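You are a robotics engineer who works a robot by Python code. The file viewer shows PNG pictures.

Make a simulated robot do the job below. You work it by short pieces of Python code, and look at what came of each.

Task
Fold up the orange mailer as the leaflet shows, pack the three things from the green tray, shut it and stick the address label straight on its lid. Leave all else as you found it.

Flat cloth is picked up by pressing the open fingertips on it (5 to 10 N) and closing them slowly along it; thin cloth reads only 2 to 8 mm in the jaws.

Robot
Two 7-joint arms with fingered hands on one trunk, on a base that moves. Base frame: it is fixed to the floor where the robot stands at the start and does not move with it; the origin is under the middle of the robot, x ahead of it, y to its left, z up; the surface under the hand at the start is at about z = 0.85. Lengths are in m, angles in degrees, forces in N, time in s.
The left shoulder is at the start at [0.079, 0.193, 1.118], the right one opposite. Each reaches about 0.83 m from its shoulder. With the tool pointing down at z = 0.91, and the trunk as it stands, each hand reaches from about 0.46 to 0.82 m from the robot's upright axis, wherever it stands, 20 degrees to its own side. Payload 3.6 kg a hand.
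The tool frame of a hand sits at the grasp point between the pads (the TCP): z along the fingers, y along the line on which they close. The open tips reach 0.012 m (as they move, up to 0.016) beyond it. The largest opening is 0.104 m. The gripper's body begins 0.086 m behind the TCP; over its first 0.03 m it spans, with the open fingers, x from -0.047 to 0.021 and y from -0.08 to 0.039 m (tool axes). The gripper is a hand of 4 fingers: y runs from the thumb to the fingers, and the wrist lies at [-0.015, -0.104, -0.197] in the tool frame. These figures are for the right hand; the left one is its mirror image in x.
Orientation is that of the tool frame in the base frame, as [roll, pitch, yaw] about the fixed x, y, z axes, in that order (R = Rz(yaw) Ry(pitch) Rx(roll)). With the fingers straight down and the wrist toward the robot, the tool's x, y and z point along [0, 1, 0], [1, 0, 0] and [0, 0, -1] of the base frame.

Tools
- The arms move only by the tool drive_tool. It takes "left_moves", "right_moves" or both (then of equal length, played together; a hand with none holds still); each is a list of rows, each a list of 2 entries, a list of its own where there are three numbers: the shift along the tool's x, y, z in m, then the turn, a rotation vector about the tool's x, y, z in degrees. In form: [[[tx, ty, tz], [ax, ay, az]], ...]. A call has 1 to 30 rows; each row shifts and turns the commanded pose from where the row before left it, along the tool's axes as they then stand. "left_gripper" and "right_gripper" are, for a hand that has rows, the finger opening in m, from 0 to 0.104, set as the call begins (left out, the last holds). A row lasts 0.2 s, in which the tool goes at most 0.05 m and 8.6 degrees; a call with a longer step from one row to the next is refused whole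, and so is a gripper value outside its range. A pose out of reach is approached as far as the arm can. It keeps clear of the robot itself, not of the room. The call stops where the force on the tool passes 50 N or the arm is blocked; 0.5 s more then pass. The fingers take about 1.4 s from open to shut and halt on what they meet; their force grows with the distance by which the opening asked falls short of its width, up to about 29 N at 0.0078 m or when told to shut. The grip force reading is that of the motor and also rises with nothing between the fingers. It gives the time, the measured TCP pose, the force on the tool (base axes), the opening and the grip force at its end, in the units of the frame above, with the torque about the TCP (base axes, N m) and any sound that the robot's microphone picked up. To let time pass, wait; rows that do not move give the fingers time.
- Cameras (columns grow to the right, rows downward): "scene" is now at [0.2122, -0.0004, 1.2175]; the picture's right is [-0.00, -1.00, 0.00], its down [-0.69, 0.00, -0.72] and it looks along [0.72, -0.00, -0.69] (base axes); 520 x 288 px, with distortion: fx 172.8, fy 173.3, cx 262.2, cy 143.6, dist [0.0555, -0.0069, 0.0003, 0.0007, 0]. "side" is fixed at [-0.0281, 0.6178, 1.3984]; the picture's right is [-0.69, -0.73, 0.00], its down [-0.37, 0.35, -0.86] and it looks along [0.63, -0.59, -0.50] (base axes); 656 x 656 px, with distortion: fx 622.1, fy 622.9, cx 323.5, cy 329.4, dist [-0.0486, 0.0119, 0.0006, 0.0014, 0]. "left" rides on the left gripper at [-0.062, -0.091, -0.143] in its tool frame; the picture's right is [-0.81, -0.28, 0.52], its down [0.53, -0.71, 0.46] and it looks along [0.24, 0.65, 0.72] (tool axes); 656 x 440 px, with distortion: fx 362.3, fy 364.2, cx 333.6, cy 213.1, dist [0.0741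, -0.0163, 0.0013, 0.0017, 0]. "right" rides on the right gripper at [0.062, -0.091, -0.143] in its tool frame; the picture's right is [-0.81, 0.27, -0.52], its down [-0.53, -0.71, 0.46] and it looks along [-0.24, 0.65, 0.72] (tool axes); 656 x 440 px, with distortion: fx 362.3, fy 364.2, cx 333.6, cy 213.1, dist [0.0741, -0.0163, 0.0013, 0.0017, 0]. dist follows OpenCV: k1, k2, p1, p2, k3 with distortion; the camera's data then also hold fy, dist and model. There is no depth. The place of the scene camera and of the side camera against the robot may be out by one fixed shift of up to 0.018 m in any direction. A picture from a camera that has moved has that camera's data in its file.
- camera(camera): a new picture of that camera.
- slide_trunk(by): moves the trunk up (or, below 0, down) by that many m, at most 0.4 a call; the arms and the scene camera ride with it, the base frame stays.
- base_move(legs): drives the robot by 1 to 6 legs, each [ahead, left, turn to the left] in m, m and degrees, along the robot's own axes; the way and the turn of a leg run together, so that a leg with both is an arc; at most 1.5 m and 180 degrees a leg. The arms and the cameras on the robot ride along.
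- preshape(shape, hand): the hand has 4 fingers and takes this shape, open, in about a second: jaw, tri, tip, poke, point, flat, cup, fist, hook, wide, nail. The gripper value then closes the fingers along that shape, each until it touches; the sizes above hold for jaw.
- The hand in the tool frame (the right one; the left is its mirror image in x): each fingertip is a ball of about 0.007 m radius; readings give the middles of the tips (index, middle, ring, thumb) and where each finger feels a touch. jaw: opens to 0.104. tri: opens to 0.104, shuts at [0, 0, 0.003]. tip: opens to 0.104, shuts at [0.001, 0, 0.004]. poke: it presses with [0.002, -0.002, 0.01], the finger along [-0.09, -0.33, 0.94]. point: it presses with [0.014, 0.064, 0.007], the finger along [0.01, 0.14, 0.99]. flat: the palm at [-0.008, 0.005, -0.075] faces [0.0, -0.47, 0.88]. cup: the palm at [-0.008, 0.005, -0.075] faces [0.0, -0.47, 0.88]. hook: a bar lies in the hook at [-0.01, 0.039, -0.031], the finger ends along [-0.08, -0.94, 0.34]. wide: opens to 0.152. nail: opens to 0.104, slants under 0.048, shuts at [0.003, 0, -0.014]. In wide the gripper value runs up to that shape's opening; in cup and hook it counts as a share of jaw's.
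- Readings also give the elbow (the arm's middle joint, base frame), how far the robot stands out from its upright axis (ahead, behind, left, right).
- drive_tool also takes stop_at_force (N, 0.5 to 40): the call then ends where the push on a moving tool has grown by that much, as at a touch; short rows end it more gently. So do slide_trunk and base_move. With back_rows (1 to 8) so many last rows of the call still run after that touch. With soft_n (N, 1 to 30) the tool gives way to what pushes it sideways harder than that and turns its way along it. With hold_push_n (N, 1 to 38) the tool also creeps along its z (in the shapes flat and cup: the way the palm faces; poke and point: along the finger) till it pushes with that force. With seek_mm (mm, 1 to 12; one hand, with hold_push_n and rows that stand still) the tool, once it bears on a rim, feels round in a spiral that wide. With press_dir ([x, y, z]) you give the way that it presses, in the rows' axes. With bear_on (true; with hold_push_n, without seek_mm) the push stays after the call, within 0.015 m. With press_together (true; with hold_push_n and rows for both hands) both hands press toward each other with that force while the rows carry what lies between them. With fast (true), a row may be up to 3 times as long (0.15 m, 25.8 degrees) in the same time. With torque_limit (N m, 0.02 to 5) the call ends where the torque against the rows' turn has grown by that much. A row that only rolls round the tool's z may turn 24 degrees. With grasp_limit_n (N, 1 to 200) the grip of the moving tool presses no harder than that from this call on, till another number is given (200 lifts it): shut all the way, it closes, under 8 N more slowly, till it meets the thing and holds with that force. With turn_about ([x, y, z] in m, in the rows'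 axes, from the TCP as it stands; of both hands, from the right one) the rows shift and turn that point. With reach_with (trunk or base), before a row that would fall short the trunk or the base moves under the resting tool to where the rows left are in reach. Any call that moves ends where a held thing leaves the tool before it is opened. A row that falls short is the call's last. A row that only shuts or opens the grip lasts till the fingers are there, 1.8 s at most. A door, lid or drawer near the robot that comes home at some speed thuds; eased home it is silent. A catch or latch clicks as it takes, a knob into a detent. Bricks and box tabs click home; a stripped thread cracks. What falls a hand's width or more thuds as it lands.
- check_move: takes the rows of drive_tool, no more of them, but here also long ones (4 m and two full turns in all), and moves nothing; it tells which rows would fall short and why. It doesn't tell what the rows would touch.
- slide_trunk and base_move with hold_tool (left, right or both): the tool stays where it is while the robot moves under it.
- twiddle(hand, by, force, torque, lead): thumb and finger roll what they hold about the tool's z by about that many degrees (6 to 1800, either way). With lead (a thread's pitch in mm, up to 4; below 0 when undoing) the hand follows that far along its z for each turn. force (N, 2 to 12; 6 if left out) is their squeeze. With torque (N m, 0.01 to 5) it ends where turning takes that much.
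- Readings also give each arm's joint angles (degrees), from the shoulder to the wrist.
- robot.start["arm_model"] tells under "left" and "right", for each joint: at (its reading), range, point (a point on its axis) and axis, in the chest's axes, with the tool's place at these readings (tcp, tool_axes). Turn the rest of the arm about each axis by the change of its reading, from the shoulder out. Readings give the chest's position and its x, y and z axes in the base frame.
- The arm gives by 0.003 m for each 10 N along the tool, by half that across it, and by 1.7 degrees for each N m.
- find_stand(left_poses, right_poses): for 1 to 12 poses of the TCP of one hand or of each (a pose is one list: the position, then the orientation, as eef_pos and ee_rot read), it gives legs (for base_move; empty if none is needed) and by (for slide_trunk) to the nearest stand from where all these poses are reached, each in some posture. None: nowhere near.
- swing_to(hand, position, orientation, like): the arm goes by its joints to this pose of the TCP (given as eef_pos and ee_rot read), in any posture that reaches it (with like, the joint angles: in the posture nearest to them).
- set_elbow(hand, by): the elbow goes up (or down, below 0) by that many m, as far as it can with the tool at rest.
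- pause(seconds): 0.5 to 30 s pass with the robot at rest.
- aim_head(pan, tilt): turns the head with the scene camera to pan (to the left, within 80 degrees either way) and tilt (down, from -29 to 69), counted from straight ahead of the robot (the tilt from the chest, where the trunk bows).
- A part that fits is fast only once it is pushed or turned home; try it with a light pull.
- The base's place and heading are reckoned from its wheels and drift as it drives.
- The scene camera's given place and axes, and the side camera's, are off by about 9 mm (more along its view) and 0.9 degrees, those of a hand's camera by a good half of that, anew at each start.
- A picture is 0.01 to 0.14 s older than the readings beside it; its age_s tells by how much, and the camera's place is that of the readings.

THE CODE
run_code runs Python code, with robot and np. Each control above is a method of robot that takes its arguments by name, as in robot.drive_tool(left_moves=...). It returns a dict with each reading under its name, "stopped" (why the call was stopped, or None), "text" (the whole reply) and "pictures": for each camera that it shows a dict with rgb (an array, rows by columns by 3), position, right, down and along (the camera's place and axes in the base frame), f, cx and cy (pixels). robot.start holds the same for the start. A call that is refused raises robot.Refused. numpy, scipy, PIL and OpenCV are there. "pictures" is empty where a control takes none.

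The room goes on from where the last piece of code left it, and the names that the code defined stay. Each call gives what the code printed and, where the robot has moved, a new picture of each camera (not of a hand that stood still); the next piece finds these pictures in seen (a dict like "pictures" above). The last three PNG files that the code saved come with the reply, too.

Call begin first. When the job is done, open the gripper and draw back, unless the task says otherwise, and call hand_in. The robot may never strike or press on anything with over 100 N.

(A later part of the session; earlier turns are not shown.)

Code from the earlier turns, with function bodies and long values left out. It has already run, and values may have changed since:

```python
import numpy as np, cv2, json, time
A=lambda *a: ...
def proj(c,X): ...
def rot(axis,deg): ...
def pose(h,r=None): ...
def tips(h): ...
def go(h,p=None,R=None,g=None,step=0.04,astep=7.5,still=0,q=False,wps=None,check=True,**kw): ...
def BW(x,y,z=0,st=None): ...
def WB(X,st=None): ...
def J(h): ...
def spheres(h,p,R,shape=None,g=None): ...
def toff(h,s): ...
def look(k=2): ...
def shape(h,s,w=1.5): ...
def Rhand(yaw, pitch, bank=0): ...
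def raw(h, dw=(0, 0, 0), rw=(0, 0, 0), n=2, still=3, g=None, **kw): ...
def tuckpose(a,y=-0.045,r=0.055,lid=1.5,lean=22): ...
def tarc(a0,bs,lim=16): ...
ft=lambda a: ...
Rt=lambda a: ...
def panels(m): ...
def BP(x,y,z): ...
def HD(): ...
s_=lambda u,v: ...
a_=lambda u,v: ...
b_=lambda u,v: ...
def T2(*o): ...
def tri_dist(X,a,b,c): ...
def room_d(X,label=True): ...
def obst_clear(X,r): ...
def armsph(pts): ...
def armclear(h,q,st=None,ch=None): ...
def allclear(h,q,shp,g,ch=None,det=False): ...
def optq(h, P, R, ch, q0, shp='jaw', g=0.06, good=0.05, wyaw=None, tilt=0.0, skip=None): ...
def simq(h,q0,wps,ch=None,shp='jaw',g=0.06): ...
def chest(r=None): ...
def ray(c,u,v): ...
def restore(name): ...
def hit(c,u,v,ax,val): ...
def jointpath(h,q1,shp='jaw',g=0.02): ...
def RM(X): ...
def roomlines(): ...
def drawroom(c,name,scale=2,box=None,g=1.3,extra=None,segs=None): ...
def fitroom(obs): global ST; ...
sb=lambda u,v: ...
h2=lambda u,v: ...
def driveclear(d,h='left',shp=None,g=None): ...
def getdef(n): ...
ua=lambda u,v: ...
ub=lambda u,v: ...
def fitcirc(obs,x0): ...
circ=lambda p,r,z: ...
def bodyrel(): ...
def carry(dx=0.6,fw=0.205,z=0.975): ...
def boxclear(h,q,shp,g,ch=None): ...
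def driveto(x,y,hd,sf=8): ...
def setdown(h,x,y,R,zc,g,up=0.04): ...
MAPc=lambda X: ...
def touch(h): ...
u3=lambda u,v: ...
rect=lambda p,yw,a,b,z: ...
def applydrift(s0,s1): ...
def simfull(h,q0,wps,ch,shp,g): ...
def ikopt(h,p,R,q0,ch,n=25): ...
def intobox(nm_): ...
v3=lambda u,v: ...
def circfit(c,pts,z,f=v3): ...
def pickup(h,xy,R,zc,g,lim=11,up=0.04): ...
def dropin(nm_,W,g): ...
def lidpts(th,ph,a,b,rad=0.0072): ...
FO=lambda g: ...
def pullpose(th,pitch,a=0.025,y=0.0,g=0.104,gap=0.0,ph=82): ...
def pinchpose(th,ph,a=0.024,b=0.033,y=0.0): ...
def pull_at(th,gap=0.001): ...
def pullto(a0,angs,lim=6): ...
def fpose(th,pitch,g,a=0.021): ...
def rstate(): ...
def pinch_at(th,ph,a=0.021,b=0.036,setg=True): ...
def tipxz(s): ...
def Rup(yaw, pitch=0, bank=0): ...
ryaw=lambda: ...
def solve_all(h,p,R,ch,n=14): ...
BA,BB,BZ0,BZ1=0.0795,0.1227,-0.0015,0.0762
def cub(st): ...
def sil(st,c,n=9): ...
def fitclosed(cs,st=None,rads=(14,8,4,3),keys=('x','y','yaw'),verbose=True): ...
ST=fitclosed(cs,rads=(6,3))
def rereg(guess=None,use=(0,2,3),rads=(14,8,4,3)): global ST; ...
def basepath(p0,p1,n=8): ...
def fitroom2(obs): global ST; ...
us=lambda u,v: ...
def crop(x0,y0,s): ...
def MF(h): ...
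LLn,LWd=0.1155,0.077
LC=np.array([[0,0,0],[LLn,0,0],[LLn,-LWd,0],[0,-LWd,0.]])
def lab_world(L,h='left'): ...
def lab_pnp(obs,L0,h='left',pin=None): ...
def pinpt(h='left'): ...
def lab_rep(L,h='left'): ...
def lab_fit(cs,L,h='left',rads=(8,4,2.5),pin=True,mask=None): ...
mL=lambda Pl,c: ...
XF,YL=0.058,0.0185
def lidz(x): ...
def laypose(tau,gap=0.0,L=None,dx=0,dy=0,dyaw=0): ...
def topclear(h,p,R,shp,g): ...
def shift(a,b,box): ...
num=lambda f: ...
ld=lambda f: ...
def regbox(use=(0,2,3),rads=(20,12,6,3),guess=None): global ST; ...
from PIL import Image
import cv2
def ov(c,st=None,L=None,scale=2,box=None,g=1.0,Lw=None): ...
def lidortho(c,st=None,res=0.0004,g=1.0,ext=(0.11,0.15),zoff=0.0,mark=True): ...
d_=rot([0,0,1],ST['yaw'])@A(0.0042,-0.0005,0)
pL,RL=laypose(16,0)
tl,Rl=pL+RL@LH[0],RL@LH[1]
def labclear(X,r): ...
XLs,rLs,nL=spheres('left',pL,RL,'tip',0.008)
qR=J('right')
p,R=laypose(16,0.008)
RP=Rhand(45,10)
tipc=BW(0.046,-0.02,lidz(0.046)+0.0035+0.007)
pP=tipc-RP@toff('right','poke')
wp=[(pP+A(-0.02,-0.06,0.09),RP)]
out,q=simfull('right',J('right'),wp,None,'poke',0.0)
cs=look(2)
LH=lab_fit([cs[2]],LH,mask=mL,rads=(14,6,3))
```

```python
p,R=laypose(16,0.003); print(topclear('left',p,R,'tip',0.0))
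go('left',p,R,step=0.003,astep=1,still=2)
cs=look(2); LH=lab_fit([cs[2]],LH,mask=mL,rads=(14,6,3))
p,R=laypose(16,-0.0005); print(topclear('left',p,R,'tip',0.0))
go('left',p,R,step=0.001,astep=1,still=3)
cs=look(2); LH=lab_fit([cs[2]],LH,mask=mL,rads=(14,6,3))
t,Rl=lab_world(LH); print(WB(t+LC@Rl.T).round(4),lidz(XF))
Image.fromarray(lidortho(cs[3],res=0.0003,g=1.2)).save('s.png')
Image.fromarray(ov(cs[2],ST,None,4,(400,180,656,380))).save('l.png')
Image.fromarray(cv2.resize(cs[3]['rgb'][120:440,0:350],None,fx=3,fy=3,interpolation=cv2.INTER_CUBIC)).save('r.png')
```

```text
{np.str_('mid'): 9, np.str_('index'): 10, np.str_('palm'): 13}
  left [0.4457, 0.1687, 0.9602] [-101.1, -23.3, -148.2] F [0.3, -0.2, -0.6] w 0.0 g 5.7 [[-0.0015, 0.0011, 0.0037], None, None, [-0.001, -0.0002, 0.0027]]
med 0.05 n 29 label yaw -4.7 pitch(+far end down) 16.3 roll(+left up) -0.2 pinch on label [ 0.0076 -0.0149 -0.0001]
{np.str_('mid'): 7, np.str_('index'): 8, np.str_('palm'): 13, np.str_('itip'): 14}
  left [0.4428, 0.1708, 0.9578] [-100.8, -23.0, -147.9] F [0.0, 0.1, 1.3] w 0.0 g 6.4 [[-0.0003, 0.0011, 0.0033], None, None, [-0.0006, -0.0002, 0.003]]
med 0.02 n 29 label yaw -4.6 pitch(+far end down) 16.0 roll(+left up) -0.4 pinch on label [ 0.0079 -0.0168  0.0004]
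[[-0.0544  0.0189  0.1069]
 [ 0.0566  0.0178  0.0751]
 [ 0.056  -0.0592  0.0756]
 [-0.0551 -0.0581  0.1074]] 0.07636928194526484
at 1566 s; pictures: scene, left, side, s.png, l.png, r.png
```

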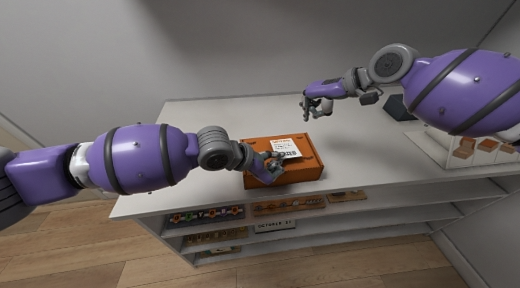

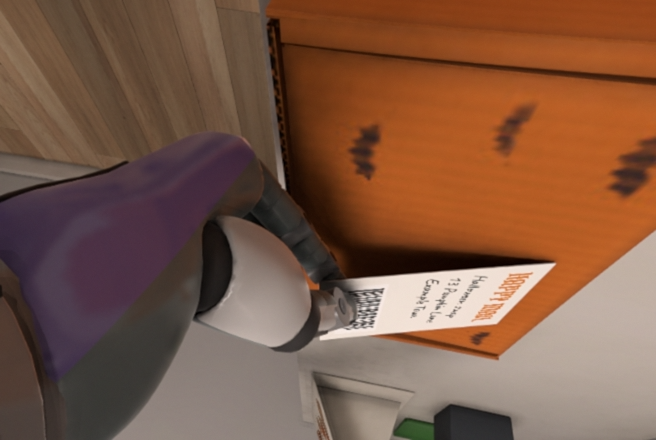

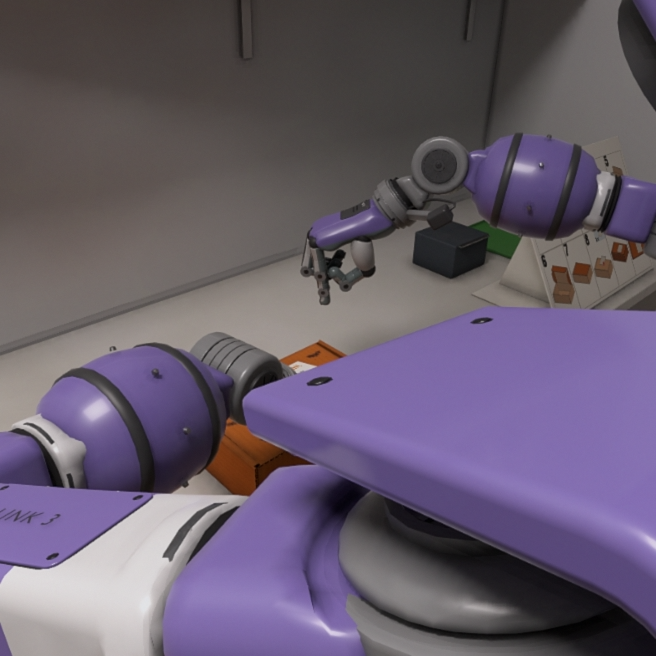

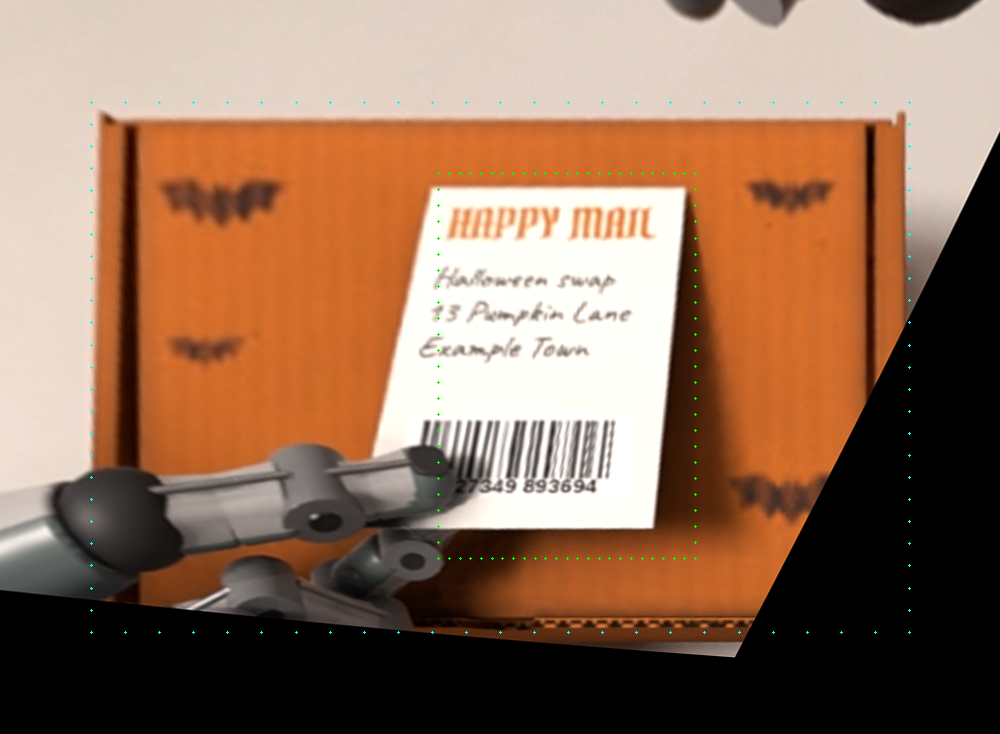

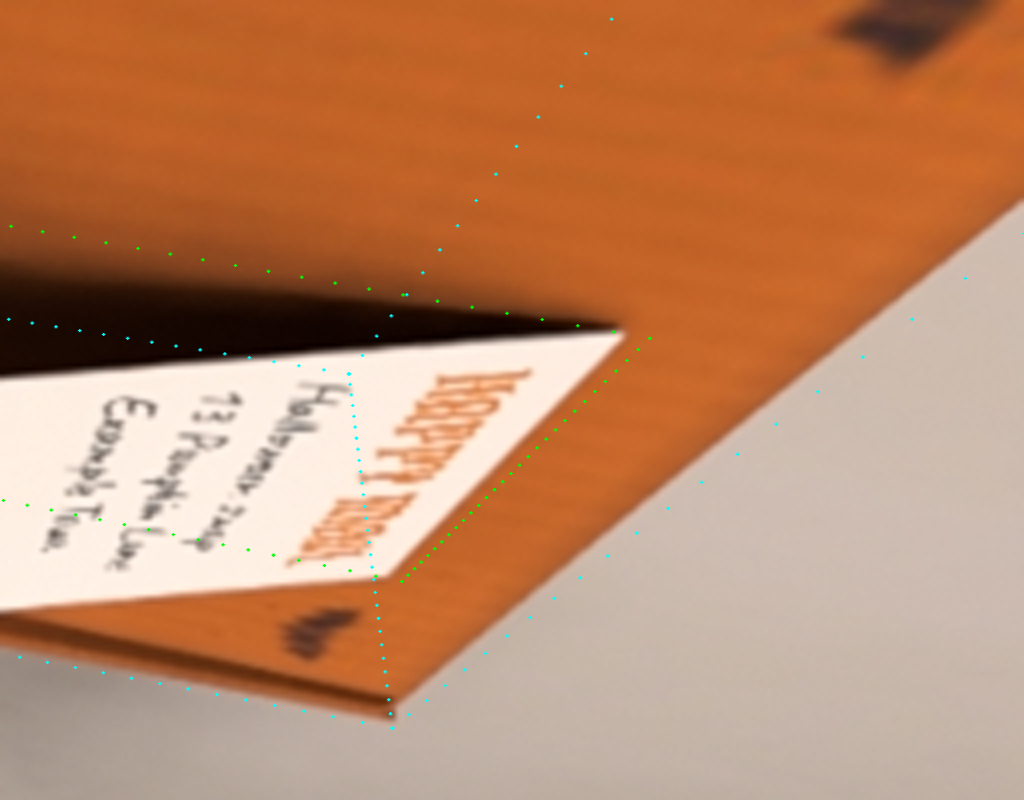

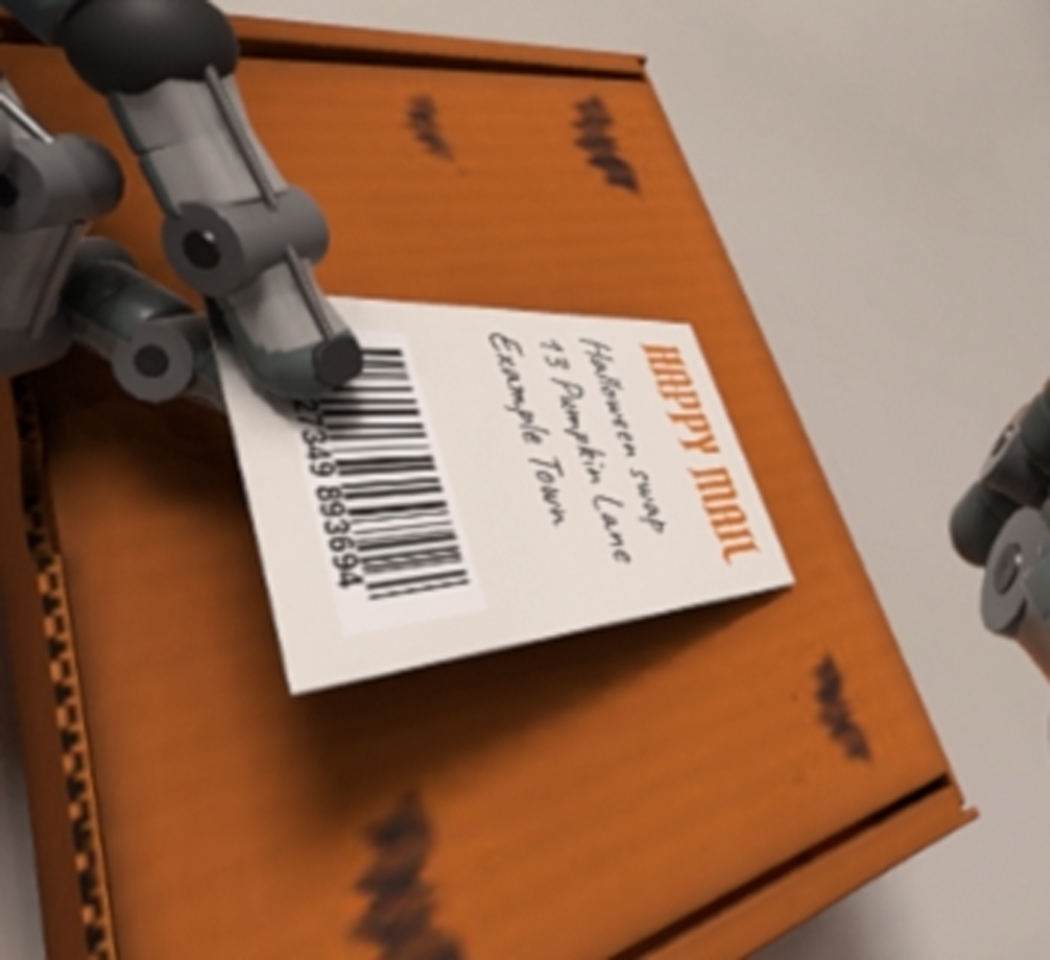

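```python
p,R=pose('left'); ex=rot([0,0,1],ST['yaw'])@A(1,0,0)
go('left',p+A(0,0,0.002),R,step=0.002,still=1,q=True)
go('left',p+A(0,0,0.002)+0.003*ex,R,step=0.002,still=1,q=True)
go('left',p+A(0,0,-0.001)+0.003*ex,R,step=0.001,still=4)
print(MF('left'))
tipc=BW(0.045,-0.02,lidz(0.046)+0.004+0.007); pP=tipc-RP@toff('right','poke')
wp=[(pP+A(0,0,0.05),RP),(pP+A(0,0,0.012),RP)]
out,q=simfull('right',J('right'),wp,None,'poke',0.0); print(out)
go('right',wps=wp,step=0.015,still=4)
print(MF('right'))
cs=look(2); LH=lab_fit([cs[2]],LH,mask=mL,rads=(14,6,3))
t,Rl=lab_world(LH); print(WB(t+LC@Rl.T).round(4),lidz(XF))
Image.fromarray(lidortho(cs[3],res=0.0003,g=1.2)).save('s.png')
Image.fromarray(ov(cs[2],ST,None,4,(400,180,656,380))).save('l.png')
```

```text
left [0.4464, 0.1716, 0.9577] [-100.8, -23.0, -147.9] F [0.3, 0.1, 0.0] w 0.0 g 5.7 [[-0.001, 0.0013, 0.0044], None, None, [-0.0008, -0.0005, 0.0028]]
[0.  0.1 0.2]
[(59, 277, 56, 'lid/itip'), (58, 295, 18, 'lid/itip')]
  right [0.5341, 0.1376, 0.9542] [170.2, 0.0, 131.0] F [0.8, -0.4, -0.5] w 0.0 g 0.0 
[-0.  -0.1 -0.2]
med 0.09 n 30 label yaw -3.9 pitch(+far end down) 15.3 roll(+left up) -0.0 pinch on label [ 0.0105 -0.0166  0.0001]
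[[-0.0527  0.0202  0.1079]
 [ 0.0587  0.0204  0.0775]
 [ 0.0588 -0.0566  0.0775]
 [-0.0526 -0.0568  0.1079]] 0.07636928194526484
at 1571 s; pictures: scene, right, left, side, s.png, l.png
```

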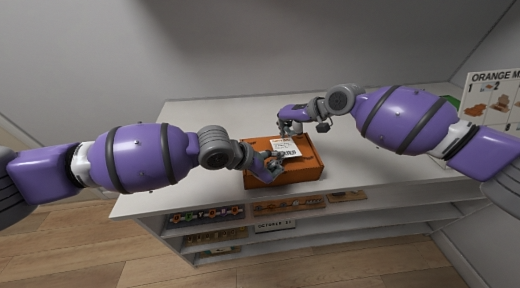

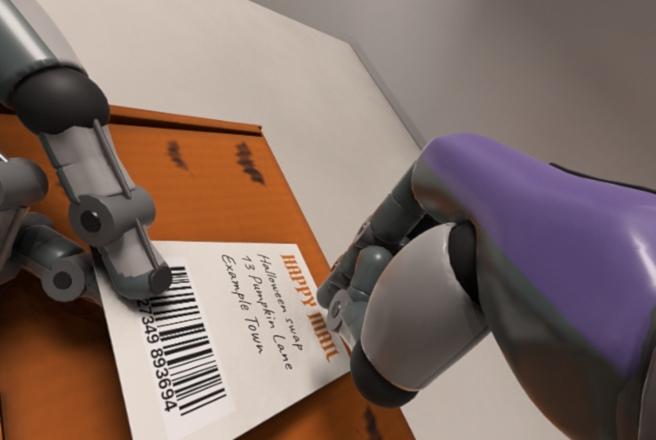

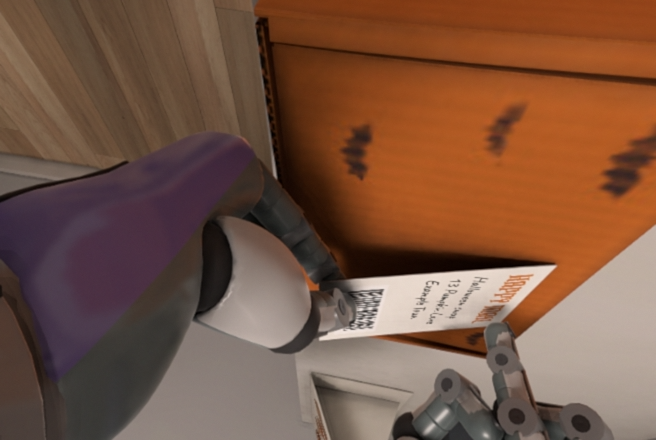

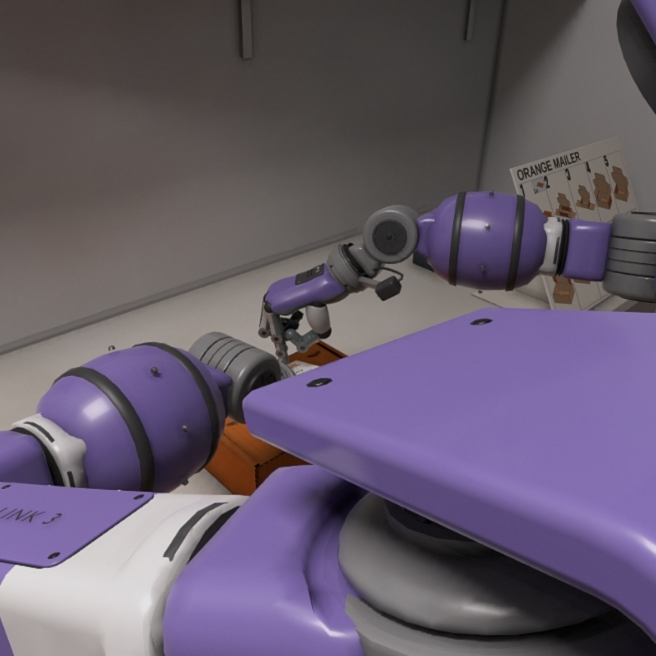

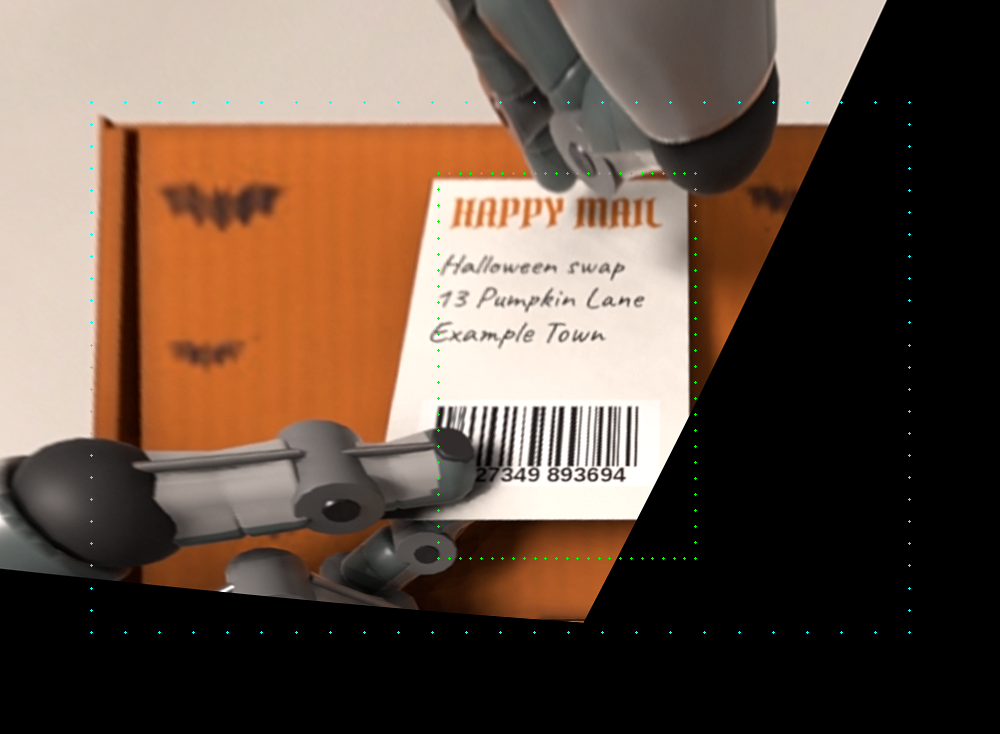

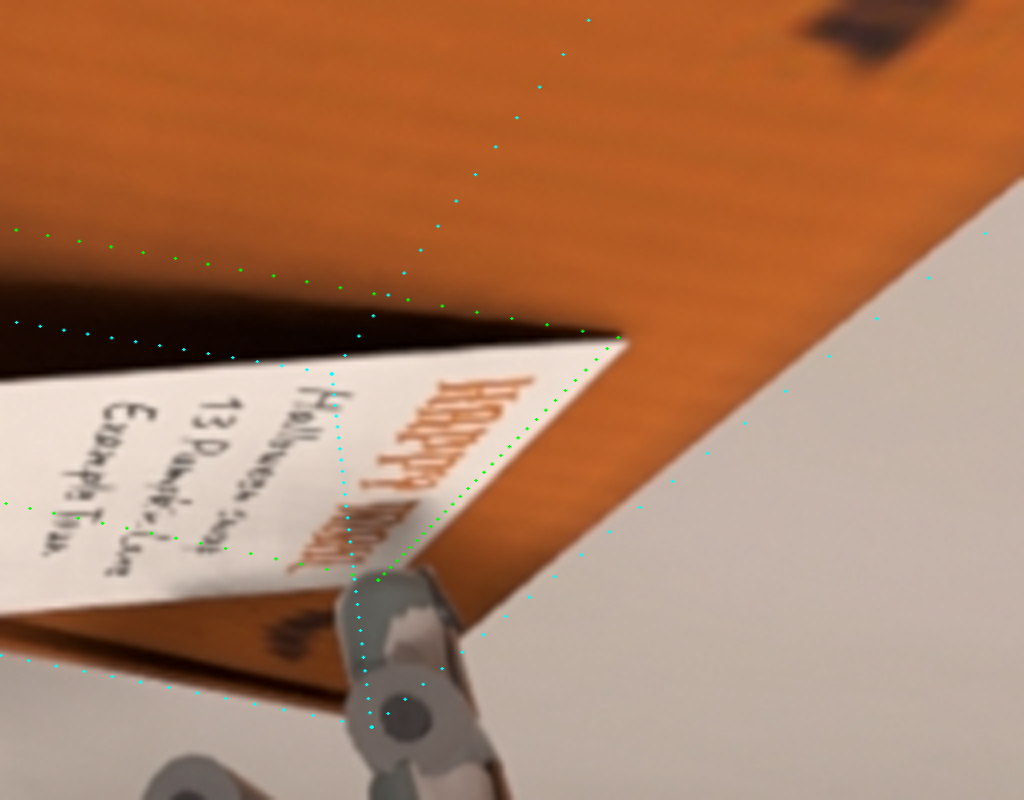

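```python
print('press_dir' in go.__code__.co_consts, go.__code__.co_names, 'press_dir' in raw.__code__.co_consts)
p,R=pose('right')
go('right',p+A(0,0,-0.007),R,step=0.002,still=2,stop_at_force=1.5)
for i in range(8):
    p,R=pose('right')
    if MF('right')[2]>1.2: break
    raw('right',dw=(0,0,-0.001),n=1,still=3)
    print(WB(tips('right')[0]).round(4),MF('right'),touch('right'))
cs=look(2); LH=lab_fit([cs[2]],LH,mask=mL,rads=(14,6,3))
Image.fromarray(lidortho(cs[3],res=0.0003,g=1.2)).save('s.png')
Image.fromarray(ov(cs[2],ST,None,4,(400,180,656,380))).save('l.png')
```

```text
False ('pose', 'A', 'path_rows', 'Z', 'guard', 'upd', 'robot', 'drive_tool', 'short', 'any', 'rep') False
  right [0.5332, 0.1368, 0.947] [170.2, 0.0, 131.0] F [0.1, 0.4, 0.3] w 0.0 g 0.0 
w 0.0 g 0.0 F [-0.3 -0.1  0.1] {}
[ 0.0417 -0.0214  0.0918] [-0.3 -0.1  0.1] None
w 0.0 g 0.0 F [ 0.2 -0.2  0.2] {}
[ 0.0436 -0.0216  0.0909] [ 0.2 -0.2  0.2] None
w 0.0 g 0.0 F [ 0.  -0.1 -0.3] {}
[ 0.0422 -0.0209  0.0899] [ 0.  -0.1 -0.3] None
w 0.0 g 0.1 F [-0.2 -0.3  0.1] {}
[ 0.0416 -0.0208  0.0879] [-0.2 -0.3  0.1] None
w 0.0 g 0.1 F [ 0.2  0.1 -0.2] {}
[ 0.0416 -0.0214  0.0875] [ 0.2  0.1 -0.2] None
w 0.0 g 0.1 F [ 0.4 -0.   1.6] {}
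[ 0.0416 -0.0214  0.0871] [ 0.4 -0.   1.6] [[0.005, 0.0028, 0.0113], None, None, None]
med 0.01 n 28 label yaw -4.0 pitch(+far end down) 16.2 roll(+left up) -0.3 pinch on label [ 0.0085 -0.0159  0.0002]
at 1578 s; pictures: scene, right, side, s.png, l.png
```

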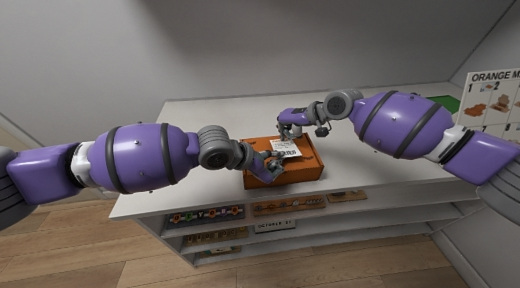

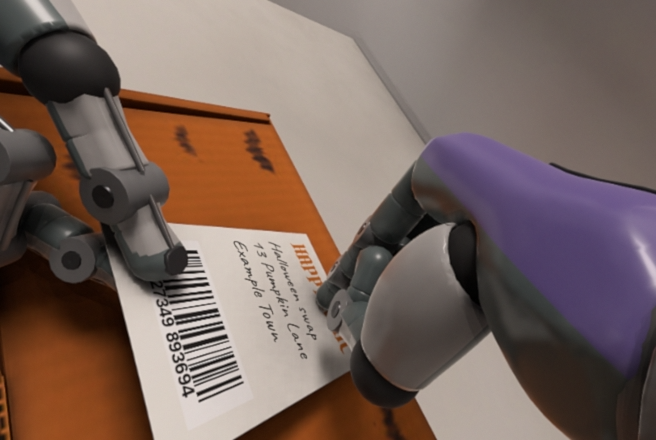

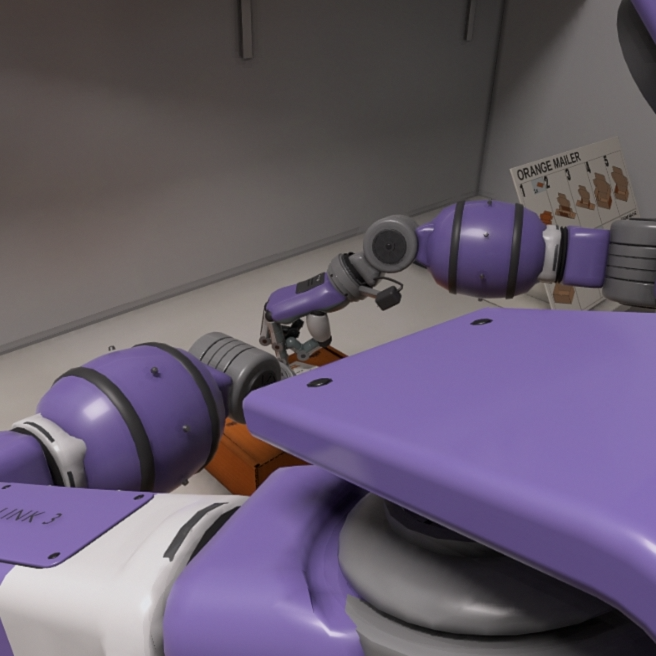

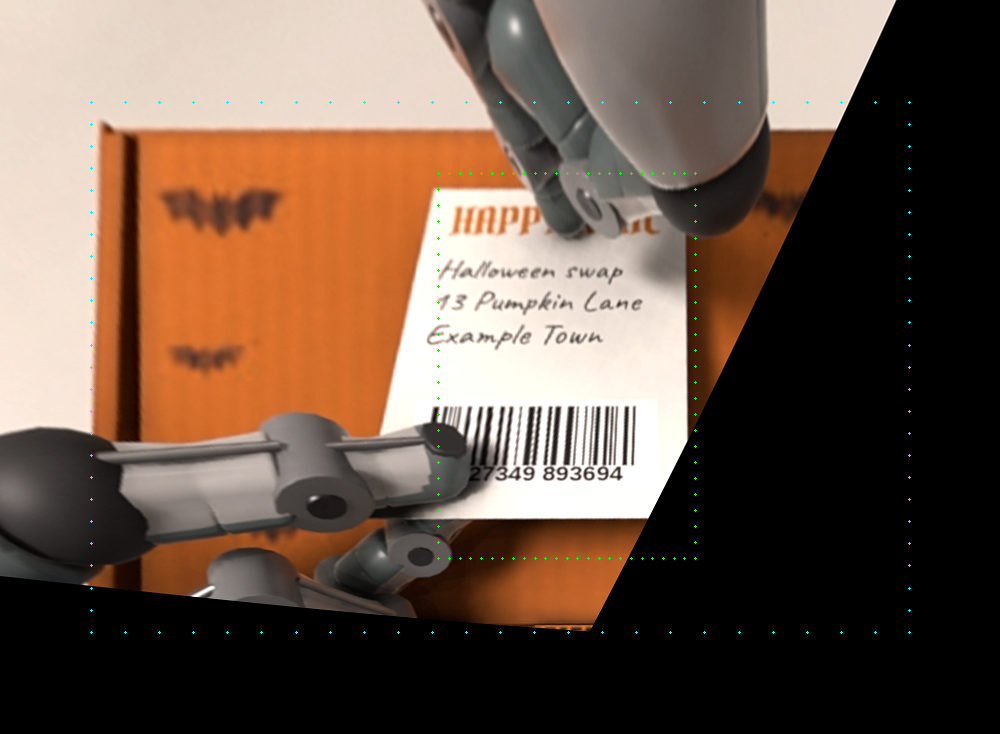

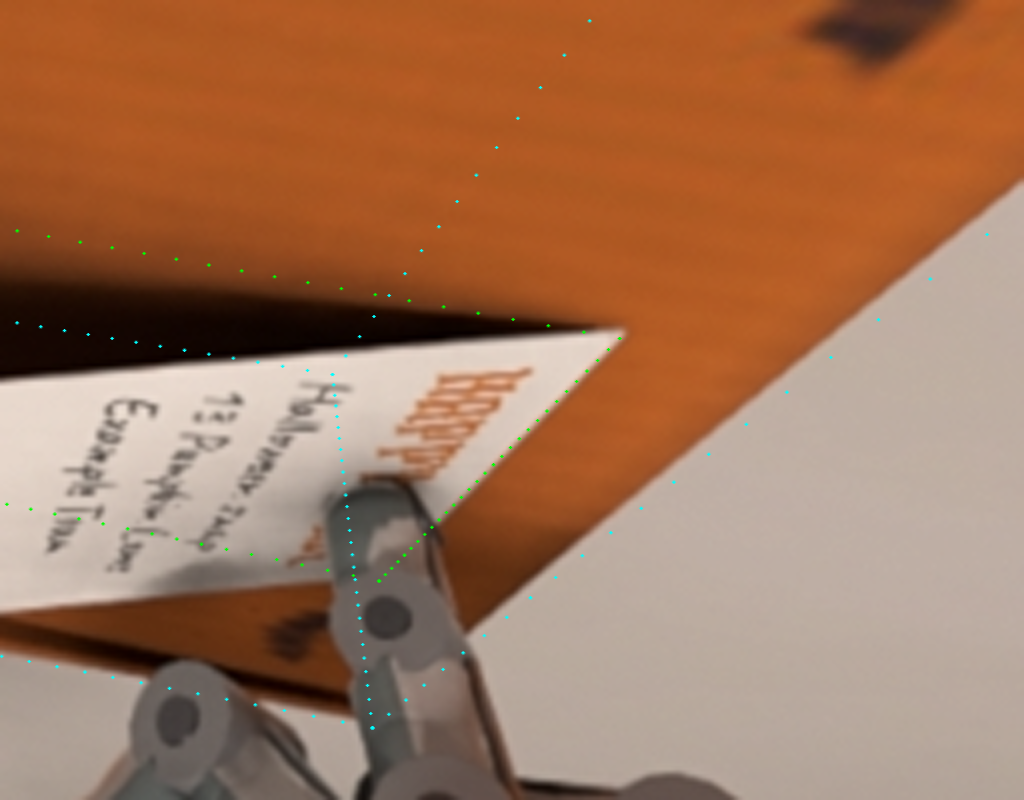

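```python
p,R=pose('right'); pd=(R.T@A(0,0,-1)).round(4).tolist()
raw('right',dw=(0,0,0),n=1,still=5,hold_push_n=3,bear_on=True,press_dir=pd)
print(WB(tips('right')[0]).round(4),MF('right'),touch('right'))
raw('left',dw=(0,0,0),n=1,still=5,g=0.008)
print(MF('left'),MF('right'),touch('left'),WB(tips('left')[0]).round(4),WB(tips('left')[3]).round(4),WB(tips('right')[0]).round(4))
cs=look(2); LH=lab_fit([cs[2]],LH,mask=mL,rads=(14,6,3),pin=False)
Image.fromarray(lidortho(cs[3],res=0.0003,g=1.2)).save('s.png')
Image.fromarray(cv2.resize(cs[3]['rgb'][120:440,0:350],None,fx=3,fy=3,interpolation=cv2.INTER_CUBIC)).save('r.png')
```

```text
w 0.0 g 0.0 F [-0.1 -0.3  2.4] {}
[ 0.0425 -0.0205  0.0865] [-0.1 -0.3  2.4] [[0.0046, 0.0038, 0.0105], None, None, None]
w 0.0076 g 0.1 F [-0.1  0.1 -0.2] {}
[-0.1  0.1 -0.2] [-0.   0.1  2.4] None [-0.0464  0.0017  0.0947] [-0.0391  0.0044  0.1157] [ 0.0431 -0.0206  0.0863]
med 0.03 n 27 label yaw -4.7 pitch(+far end down) 14.4 roll(+left up) -0.9 pinch on label [ 0.0069 -0.014   0.0055]
at 1581 s; pictures: scene, left, side, s.png, r.png
```

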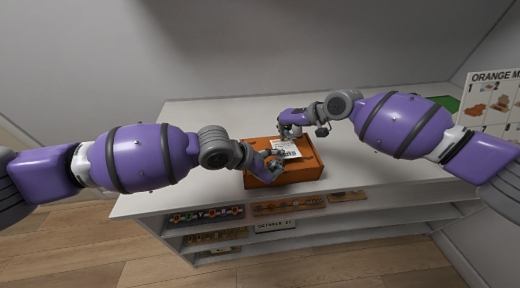

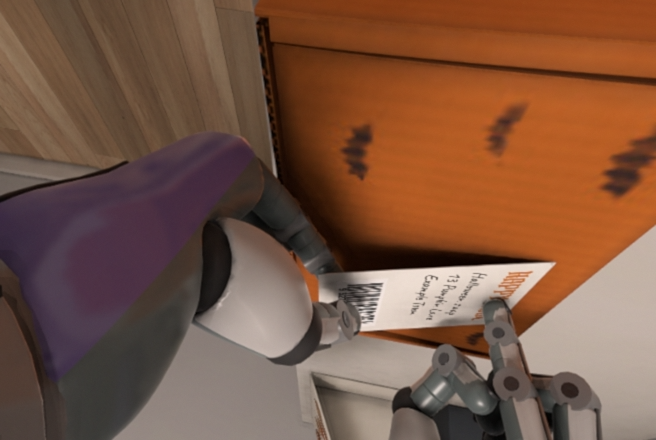

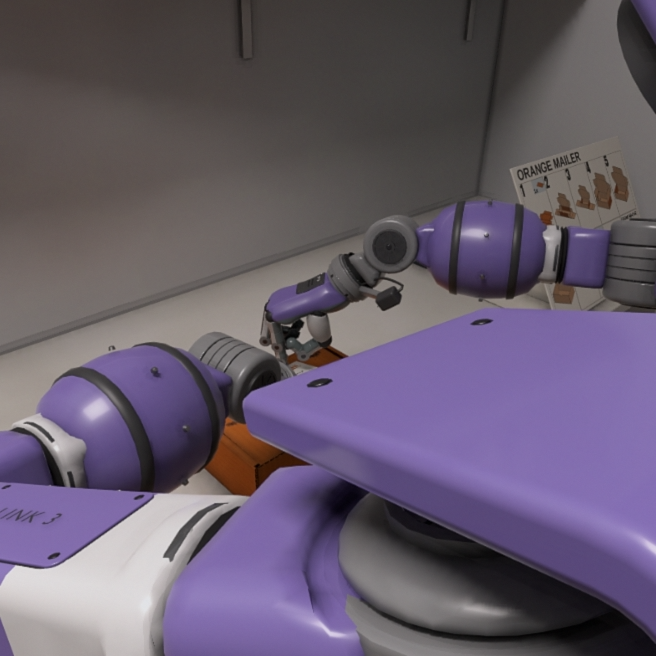

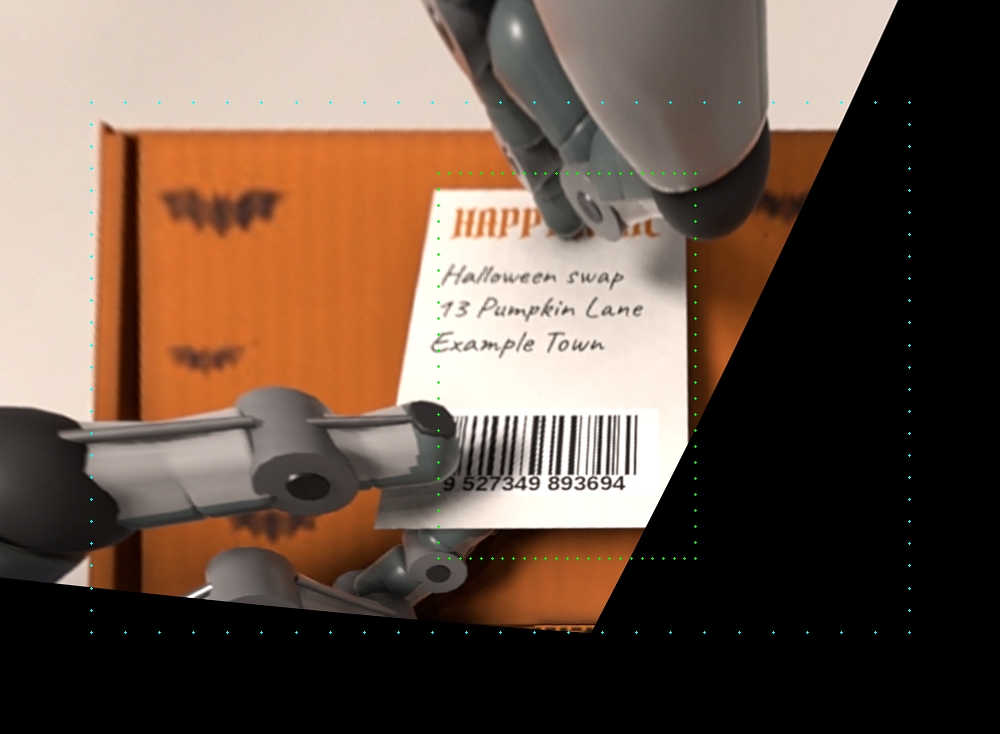

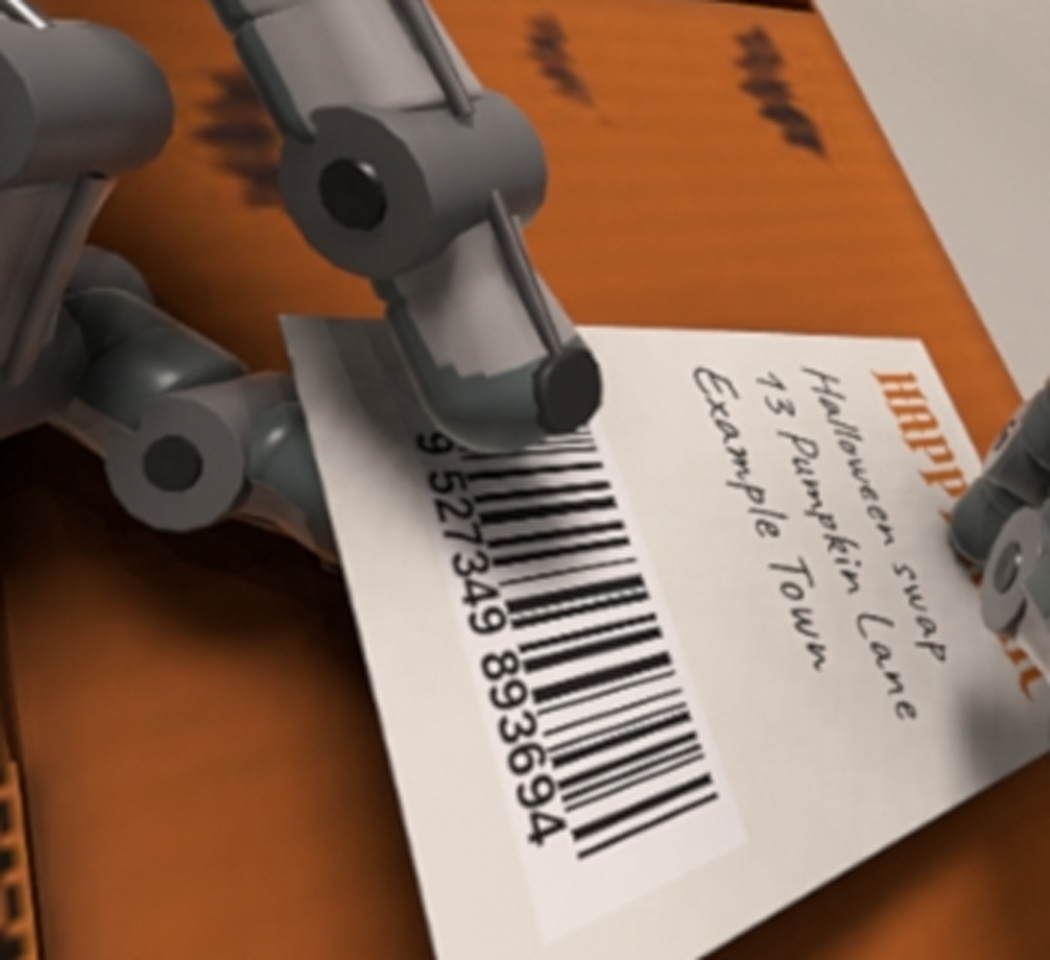

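```python
p,R=pose('left')
for d in (0.01,0.02,0.03): print(d,topclear('left',p-d*ex,R,'tip',0.008))
out,q=simfull('left',J('left'),[(p-0.03*ex,R)],None,'tip',0.008); print(out)
assert out[0][0]>10 and out[0][2]>1
go('left',p-0.012*ex+A(0,0,0.0005),R,step=0.002,still=2)
print(MF('right'),WB(tips('right')[0]).round(4))
cs=look(1)
Image.fromarray(lidortho(cs[3],res=0.0003,g=1.2)).save('s.png')
go('left',p-0.028*ex+A(0,0,0.001),R,step=0.002,still=3)
print(MF('right'),WB(tips('right')[0]).round(4))
cs=look(2)
Image.fromarray(lidortho(cs[3],res=0.0003,g=1.2)).save('s2.png')
Image.fromarray(cv2.resize(cs[2]['rgb'][120:440,300:656],None,fx=3,fy=3,interpolation=cv2.INTER_CUBIC)).save('r.png')
```

```text
0.01 {np.str_('index'): 6, np.str_('itip'): 10, np.str_('mid'): 10}
0.02 {np.str_('index'): 7, np.str_('itip'): 10}
0.03 {np.str_('index'): 9, np.str_('itip'): 10}
[(28, 382, 6, 'shellF/index')]
  left [0.4332, 0.1708, 0.9568] [-100.8, -23.0, -147.9] F [0.3, 0.1, -0.1] w 0.0085 g 0.0 [[-0.0028, 0.0045, 0.005], None, None, None]
[ 0.9 -0.   2.7] [ 0.0439 -0.0203  0.0855]
  left [0.4198, 0.1738, 0.9599] [-100.8, -23.0, -147.9] F [0.9, -0.6, 0.2] w 0.0062 g 0.1 
[0.6 0.1 1.9] [ 0.0417 -0.0227  0.0831]
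at 1586 s; pictures: scene, right, left, side, s.png, s2.png, r.png
```

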